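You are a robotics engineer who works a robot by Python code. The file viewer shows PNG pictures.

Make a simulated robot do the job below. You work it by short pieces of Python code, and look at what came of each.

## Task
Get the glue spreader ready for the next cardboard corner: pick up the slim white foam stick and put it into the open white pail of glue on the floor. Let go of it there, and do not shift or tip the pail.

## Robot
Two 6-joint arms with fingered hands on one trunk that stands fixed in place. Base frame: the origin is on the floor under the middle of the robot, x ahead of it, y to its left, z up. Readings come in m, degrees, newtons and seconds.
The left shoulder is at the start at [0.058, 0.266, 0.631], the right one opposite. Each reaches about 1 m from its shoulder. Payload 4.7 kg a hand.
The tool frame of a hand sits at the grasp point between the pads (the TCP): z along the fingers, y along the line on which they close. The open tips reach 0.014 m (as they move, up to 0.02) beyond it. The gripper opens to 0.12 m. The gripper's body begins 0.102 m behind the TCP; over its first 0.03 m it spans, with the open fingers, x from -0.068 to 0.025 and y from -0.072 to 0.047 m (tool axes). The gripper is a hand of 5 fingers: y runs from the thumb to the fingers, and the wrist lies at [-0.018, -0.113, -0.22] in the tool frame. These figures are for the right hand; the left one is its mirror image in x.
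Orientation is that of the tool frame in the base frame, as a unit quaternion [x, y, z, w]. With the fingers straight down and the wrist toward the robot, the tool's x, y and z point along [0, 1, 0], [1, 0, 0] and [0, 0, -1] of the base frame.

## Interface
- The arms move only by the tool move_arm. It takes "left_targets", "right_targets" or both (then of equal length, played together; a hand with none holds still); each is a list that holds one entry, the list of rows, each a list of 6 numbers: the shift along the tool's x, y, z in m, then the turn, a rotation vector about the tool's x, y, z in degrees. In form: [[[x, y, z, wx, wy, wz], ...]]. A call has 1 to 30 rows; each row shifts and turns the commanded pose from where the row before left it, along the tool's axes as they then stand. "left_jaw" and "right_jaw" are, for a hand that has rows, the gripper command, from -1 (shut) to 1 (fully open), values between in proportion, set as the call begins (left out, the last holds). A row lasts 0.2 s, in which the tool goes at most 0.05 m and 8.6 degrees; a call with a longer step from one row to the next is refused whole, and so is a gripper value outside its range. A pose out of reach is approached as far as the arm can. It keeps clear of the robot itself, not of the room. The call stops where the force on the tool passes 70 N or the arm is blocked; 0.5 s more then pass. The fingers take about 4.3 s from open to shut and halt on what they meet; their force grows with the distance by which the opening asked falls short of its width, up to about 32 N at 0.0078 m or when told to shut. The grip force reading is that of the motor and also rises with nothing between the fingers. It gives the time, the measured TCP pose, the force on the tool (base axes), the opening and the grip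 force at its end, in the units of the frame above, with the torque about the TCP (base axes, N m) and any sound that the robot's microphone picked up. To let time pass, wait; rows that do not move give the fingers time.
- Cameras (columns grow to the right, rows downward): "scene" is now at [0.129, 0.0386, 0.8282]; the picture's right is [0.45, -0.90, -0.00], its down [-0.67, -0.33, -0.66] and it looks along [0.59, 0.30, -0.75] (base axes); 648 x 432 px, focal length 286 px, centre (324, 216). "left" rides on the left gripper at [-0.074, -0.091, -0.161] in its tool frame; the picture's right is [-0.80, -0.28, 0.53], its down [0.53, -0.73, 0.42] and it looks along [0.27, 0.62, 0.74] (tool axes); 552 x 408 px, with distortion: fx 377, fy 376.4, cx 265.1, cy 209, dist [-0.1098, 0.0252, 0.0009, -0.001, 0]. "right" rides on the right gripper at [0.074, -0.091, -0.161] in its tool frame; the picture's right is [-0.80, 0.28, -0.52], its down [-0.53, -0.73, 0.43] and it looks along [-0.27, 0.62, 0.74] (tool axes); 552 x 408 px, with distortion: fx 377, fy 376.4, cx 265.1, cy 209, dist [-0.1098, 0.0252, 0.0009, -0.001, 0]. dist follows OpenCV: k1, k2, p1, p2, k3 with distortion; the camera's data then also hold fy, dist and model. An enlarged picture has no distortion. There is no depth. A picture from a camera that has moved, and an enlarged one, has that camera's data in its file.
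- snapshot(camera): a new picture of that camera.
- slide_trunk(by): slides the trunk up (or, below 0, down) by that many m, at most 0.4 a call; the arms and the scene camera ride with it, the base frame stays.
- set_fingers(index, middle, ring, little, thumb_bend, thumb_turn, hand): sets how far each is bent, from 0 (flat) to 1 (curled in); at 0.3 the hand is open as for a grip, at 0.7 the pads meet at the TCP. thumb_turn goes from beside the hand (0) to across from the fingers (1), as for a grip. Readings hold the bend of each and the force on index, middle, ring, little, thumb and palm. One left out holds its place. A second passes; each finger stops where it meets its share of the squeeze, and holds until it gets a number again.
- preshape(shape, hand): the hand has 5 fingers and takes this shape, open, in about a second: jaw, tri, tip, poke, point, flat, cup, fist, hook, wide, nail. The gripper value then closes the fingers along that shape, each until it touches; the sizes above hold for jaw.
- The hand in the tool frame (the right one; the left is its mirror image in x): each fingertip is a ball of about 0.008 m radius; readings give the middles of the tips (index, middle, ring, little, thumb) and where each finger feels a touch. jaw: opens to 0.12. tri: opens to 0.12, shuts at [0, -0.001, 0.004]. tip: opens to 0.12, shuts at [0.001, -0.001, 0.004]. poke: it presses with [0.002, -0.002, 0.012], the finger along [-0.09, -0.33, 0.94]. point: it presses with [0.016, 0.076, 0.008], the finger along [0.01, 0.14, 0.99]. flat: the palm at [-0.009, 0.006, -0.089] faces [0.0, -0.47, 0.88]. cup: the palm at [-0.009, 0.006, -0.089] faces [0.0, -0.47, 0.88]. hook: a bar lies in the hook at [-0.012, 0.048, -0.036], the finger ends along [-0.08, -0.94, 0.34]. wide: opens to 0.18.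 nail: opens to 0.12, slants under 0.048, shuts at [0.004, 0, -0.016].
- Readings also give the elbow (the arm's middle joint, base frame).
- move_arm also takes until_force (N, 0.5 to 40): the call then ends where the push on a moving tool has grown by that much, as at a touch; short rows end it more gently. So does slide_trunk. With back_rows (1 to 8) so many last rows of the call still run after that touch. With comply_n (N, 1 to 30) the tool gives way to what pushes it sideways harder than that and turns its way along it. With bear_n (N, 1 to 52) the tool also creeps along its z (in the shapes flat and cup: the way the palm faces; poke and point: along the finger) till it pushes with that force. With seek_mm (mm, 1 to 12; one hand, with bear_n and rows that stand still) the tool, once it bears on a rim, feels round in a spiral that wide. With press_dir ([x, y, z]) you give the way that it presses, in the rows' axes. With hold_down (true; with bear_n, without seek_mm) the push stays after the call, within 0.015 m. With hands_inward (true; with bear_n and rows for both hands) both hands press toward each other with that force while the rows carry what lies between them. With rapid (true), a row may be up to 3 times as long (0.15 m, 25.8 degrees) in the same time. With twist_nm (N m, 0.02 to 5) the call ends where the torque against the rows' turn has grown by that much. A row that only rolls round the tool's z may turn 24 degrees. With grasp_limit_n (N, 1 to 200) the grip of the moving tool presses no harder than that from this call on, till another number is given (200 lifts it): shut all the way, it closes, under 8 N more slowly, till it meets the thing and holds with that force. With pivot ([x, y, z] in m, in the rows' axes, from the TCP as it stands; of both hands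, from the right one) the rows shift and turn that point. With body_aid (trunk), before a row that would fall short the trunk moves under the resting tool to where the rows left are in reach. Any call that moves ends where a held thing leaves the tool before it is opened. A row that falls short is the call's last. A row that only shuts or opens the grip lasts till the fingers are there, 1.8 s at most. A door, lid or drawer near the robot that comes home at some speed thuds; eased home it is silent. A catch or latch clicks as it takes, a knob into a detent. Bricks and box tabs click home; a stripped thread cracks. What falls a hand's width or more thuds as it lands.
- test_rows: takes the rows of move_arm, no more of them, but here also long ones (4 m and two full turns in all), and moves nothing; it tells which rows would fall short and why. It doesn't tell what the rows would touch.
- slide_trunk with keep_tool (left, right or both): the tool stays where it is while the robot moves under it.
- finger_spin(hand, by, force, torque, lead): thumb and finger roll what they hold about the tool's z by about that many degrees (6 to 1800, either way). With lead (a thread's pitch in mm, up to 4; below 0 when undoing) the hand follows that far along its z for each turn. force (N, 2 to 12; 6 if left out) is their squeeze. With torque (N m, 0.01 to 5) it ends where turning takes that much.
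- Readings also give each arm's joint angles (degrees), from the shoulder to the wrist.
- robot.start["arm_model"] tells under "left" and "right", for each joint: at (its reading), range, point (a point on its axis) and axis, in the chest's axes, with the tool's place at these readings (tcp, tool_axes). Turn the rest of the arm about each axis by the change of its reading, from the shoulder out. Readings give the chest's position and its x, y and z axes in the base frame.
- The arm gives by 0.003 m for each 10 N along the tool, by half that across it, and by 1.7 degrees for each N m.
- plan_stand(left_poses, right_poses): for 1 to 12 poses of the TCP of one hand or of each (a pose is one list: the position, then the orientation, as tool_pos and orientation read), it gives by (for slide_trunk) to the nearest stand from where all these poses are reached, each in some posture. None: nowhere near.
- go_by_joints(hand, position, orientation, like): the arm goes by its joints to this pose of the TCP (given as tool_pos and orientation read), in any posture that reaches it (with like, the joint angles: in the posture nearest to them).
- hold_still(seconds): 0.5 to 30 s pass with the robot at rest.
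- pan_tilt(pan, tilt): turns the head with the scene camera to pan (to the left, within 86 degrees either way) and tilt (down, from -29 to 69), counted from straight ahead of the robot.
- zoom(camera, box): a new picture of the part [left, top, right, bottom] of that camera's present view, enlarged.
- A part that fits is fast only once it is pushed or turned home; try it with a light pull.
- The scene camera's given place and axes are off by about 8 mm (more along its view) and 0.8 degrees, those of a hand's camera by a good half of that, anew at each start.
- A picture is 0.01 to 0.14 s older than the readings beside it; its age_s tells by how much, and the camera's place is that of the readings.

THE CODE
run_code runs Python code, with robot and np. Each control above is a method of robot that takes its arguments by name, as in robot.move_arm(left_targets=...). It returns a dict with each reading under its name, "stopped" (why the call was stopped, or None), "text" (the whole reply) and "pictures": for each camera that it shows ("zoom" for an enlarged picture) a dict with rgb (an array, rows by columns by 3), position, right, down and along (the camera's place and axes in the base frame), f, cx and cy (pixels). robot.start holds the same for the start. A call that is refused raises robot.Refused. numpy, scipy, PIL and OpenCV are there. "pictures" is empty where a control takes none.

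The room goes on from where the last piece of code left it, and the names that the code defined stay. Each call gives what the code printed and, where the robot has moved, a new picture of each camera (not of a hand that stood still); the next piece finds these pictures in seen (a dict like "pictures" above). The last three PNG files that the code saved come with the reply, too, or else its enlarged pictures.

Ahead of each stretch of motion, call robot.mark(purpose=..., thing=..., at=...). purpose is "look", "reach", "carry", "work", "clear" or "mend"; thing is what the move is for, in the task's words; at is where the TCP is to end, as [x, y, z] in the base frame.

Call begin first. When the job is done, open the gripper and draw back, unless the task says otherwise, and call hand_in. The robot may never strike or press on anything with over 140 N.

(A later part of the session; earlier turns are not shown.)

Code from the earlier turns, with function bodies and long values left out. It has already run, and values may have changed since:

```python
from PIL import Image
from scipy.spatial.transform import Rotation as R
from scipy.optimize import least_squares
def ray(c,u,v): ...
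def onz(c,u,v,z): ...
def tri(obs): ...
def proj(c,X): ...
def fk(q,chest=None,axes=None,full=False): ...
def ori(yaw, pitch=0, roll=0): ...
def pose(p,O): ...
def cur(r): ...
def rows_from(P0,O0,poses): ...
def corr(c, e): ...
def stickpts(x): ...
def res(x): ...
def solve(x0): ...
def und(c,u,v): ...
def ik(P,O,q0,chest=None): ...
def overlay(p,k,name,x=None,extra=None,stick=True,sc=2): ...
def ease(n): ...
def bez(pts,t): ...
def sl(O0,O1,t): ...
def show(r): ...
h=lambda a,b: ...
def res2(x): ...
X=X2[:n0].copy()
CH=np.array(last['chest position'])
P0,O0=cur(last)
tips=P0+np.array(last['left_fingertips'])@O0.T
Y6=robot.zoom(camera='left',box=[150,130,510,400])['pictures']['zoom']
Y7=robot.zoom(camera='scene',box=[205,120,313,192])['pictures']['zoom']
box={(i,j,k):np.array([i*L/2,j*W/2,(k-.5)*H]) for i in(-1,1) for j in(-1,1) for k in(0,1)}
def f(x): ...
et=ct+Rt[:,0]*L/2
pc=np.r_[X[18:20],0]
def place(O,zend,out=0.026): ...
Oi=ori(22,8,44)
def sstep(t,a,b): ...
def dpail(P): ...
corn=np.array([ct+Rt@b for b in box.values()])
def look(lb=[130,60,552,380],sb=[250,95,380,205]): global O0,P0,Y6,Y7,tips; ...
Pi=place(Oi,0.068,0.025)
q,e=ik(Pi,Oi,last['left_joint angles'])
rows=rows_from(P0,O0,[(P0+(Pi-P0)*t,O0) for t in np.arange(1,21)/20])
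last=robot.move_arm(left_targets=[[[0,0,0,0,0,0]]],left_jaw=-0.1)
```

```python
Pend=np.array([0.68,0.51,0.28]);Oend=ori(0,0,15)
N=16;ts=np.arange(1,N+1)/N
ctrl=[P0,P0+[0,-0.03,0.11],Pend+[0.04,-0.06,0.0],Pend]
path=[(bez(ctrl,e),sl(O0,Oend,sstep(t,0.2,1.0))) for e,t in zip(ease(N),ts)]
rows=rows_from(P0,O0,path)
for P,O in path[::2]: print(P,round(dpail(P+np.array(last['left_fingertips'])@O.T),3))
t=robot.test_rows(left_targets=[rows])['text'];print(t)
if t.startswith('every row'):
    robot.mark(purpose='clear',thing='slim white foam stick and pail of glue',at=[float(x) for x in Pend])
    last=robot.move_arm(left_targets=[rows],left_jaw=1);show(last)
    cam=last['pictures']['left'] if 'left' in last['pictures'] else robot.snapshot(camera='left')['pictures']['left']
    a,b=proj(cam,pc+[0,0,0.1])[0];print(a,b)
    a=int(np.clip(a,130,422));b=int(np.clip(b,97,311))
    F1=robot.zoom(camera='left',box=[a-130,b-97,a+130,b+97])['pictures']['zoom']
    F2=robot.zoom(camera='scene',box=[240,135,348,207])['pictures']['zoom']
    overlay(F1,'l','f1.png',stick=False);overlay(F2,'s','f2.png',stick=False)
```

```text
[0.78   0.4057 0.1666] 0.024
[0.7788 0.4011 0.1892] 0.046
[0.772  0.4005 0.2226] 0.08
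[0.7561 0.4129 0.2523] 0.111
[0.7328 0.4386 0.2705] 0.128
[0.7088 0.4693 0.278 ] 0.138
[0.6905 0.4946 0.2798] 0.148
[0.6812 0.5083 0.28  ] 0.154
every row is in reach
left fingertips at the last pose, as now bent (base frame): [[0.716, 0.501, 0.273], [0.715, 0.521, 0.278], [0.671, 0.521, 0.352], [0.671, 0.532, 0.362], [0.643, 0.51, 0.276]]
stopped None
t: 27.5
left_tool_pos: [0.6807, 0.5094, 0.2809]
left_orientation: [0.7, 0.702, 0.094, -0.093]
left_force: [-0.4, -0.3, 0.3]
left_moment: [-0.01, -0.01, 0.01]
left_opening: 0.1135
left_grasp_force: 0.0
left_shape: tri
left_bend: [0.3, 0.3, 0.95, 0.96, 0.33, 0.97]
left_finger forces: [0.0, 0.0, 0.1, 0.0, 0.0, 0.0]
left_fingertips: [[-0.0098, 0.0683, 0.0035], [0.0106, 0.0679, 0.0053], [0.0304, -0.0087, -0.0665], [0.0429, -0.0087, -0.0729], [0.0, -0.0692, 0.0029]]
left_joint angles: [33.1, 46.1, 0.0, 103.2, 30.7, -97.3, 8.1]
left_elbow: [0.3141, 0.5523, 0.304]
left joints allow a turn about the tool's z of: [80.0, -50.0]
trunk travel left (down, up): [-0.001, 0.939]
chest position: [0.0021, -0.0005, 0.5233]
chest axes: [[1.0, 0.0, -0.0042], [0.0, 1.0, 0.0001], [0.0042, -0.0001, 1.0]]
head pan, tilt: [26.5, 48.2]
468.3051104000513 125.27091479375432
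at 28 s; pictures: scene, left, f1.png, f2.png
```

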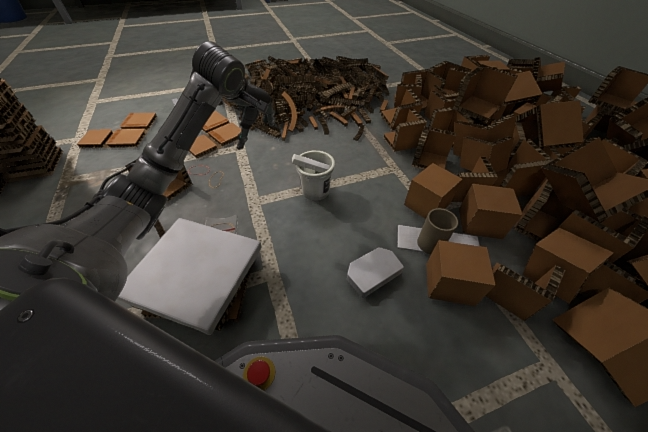

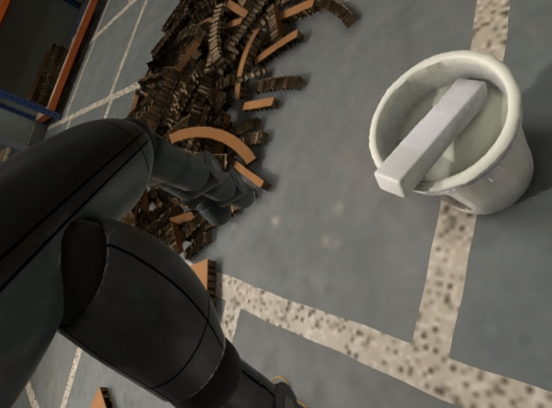

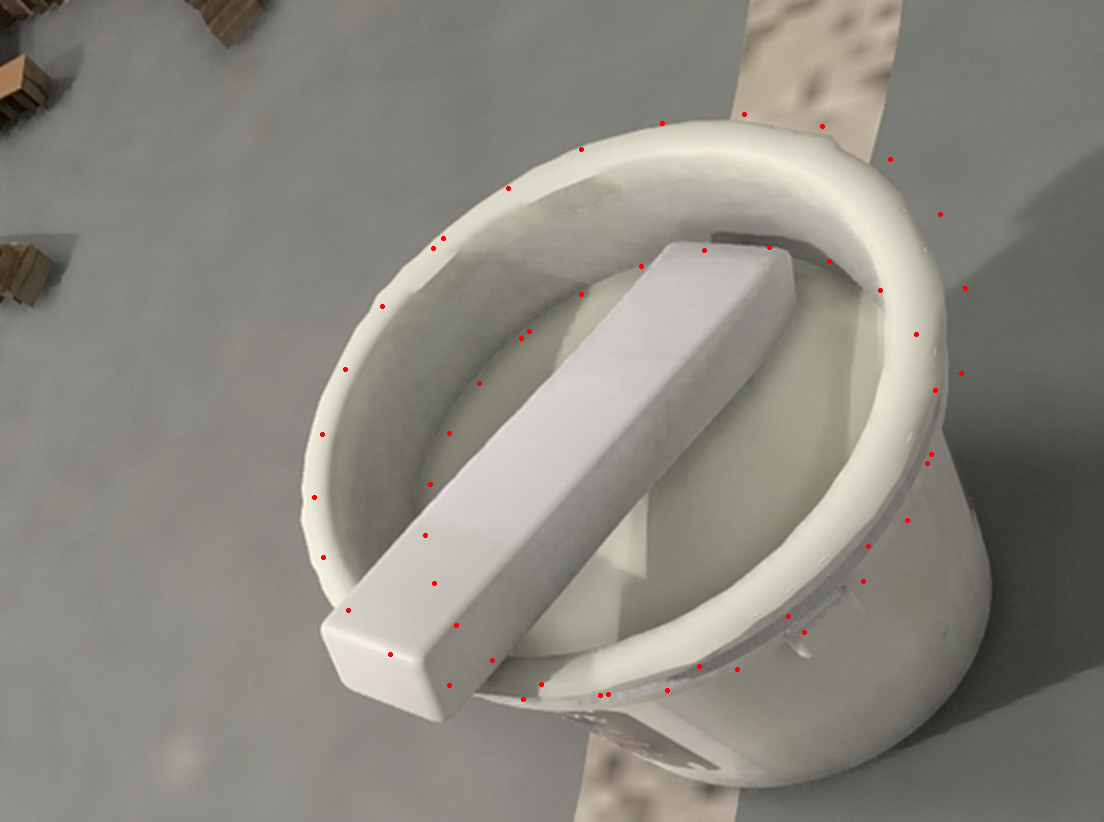

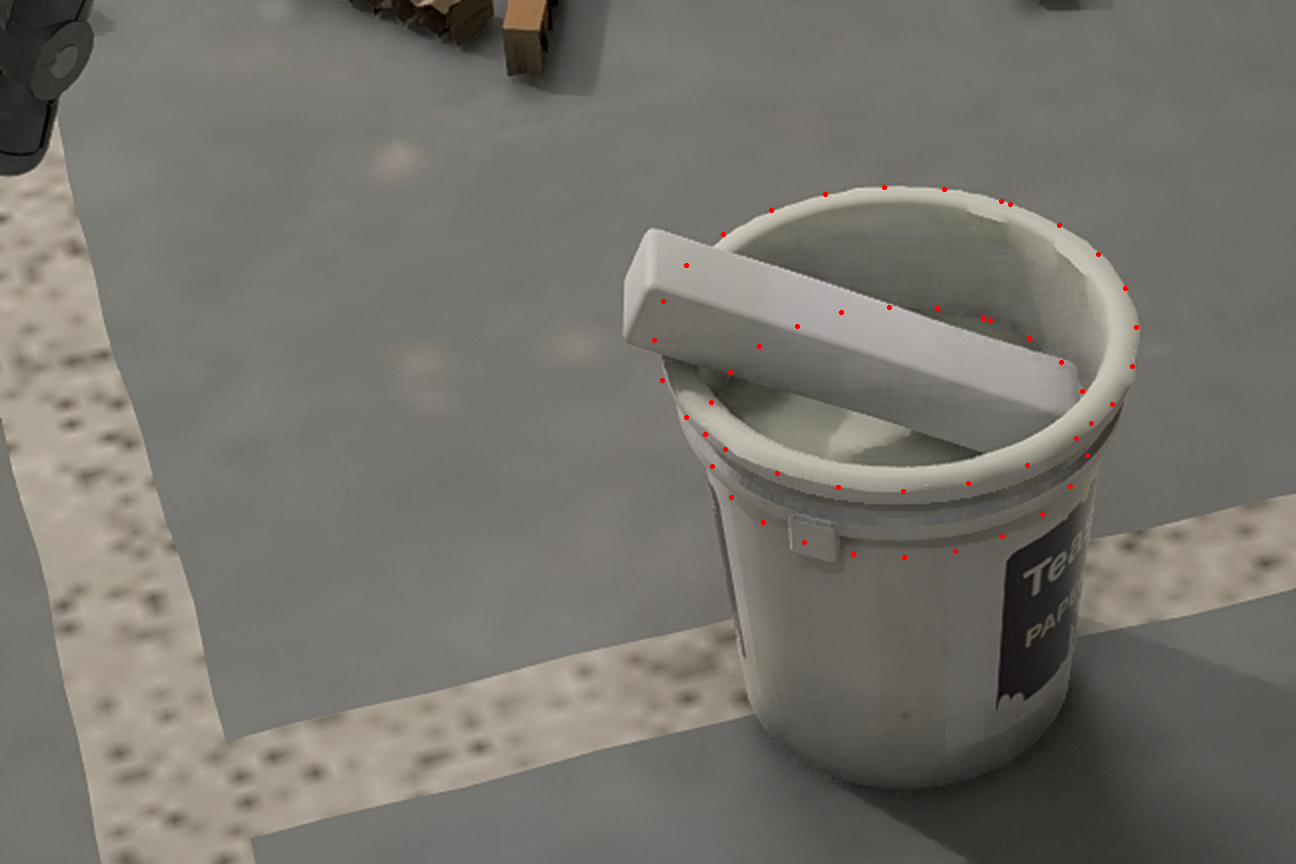

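```python
ob=[('l',F1,(-1,1,1),h(317,627)),('l',F1,(-1,-1,1),h(418,657)),('l',F1,(-1,-1,0),h(444,725)),('l',F1,(-1,1,0),h(344,690)),('l',F1,(1,1,1),h(672,240)),('l',F1,(1,-1,1),h(790,249)),
    ('s',F2,(-1,1,1),h(650,226)),('s',F2,(-1,-1,1),h(649,287)),('s',F2,(-1,-1,0),h(623,342)),('s',F2,(1,1,1),h(1076,365))]
def f(x):
    Rs=R.from_euler('ZYX',x[3:]).as_matrix();E={'s':X[:6],'l':X[6:12]}
    return np.concatenate([(proj(corr(cam,E[k]),x[:3]+Rs@box[key])[0]-uv)/cam['f']/(0.0012 if k=='s' else 0.006) for k,cam,key,uv in ob])
s=least_squares(f,np.r_[pc+[0,0,.12],-1.05,0.4,0],x_scale=.01);Rs=R.from_euler('ZYX',s.x[3:]).as_matrix()
print('centre',s.x[:3],'off axis',np.linalg.norm(s.x[:2]-pc[:2]),np.degrees(s.x[3:]),2*s.cost)
print(np.array([s.x[:3]+Rs@b for b in box.values()]))
r=robot.hold_still(seconds=1.5);print(r['left_opening'])
G1=robot.zoom(camera='left',box=[a-130,b-97,a+130,b+97])['pictures']['zoom']
G2=robot.zoom(camera='scene',box=[240,135,348,207])['pictures']['zoom']
G3=robot.zoom(camera='left',box=[420,65,520,140])['pictures']['zoom']
for A,B in((F1,G1),(F2,G2)):
    d=np.abs(A['rgb'].astype(int)-B['rgb']).max(2);print(d.mean(),(d>20).sum())
Image.fromarray(G1['rgb']).save('g1.png');Image.fromarray(G2['rgb']).save('g2.png');Image.fromarray(np.clip(G3['rgb']*1.6,0,255).astype(np.uint8)).resize((1104,822),Image.LANCZOS).save('g3.png')
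```

```text
centre [0.7959 0.3995 0.1187] off axis 0.013100080160636556 [-63.0103  22.6672  -1.7963] 2.3498484603539214
[[0.7552 0.4491 0.1346]
 [0.7593 0.4426 0.1528]
 [0.7791 0.4616 0.1338]
 [0.7831 0.4551 0.152 ]
 [0.8088 0.344  0.0853]
 [0.8128 0.3375 0.1035]
 [0.8326 0.3565 0.0845]
 [0.8366 0.35   0.1028]]
0.1135
1.6280766247046794 37
1.3315722165066302 33
at 33 s; pictures: scene, g1.png, g2.png, g3.png
```

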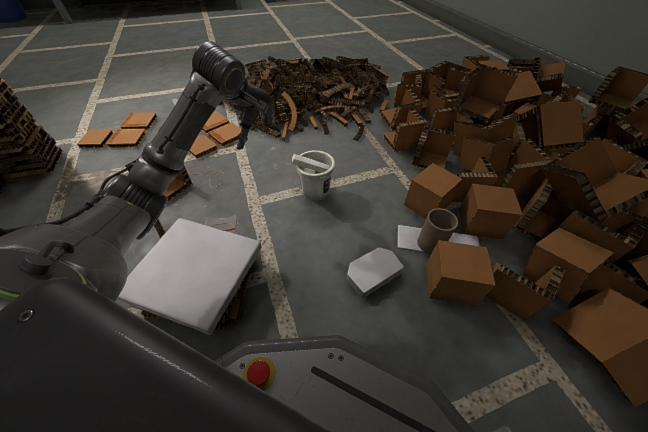

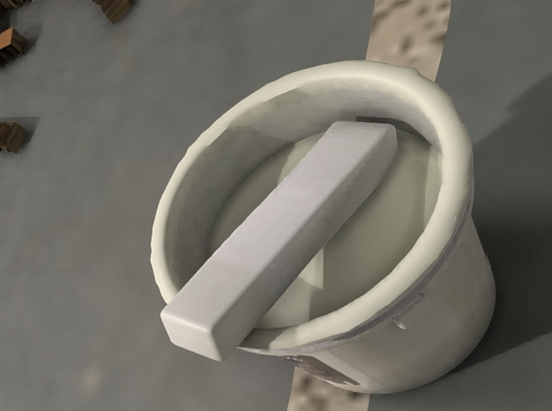

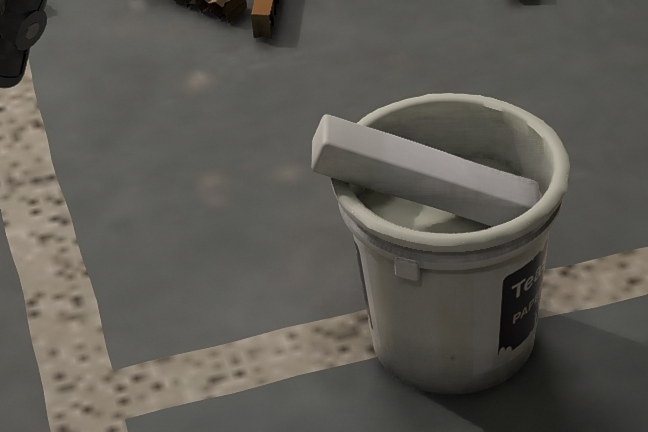

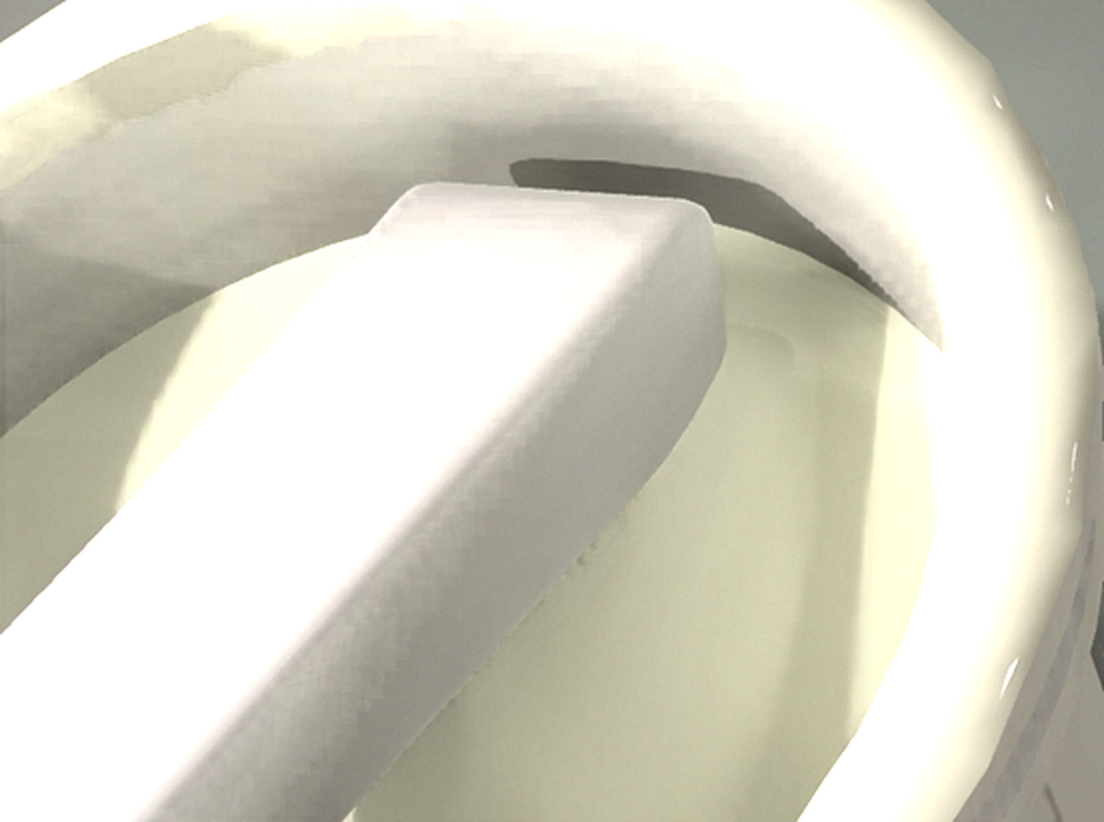

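Request:
hand_in()

```text
Handed in.
```

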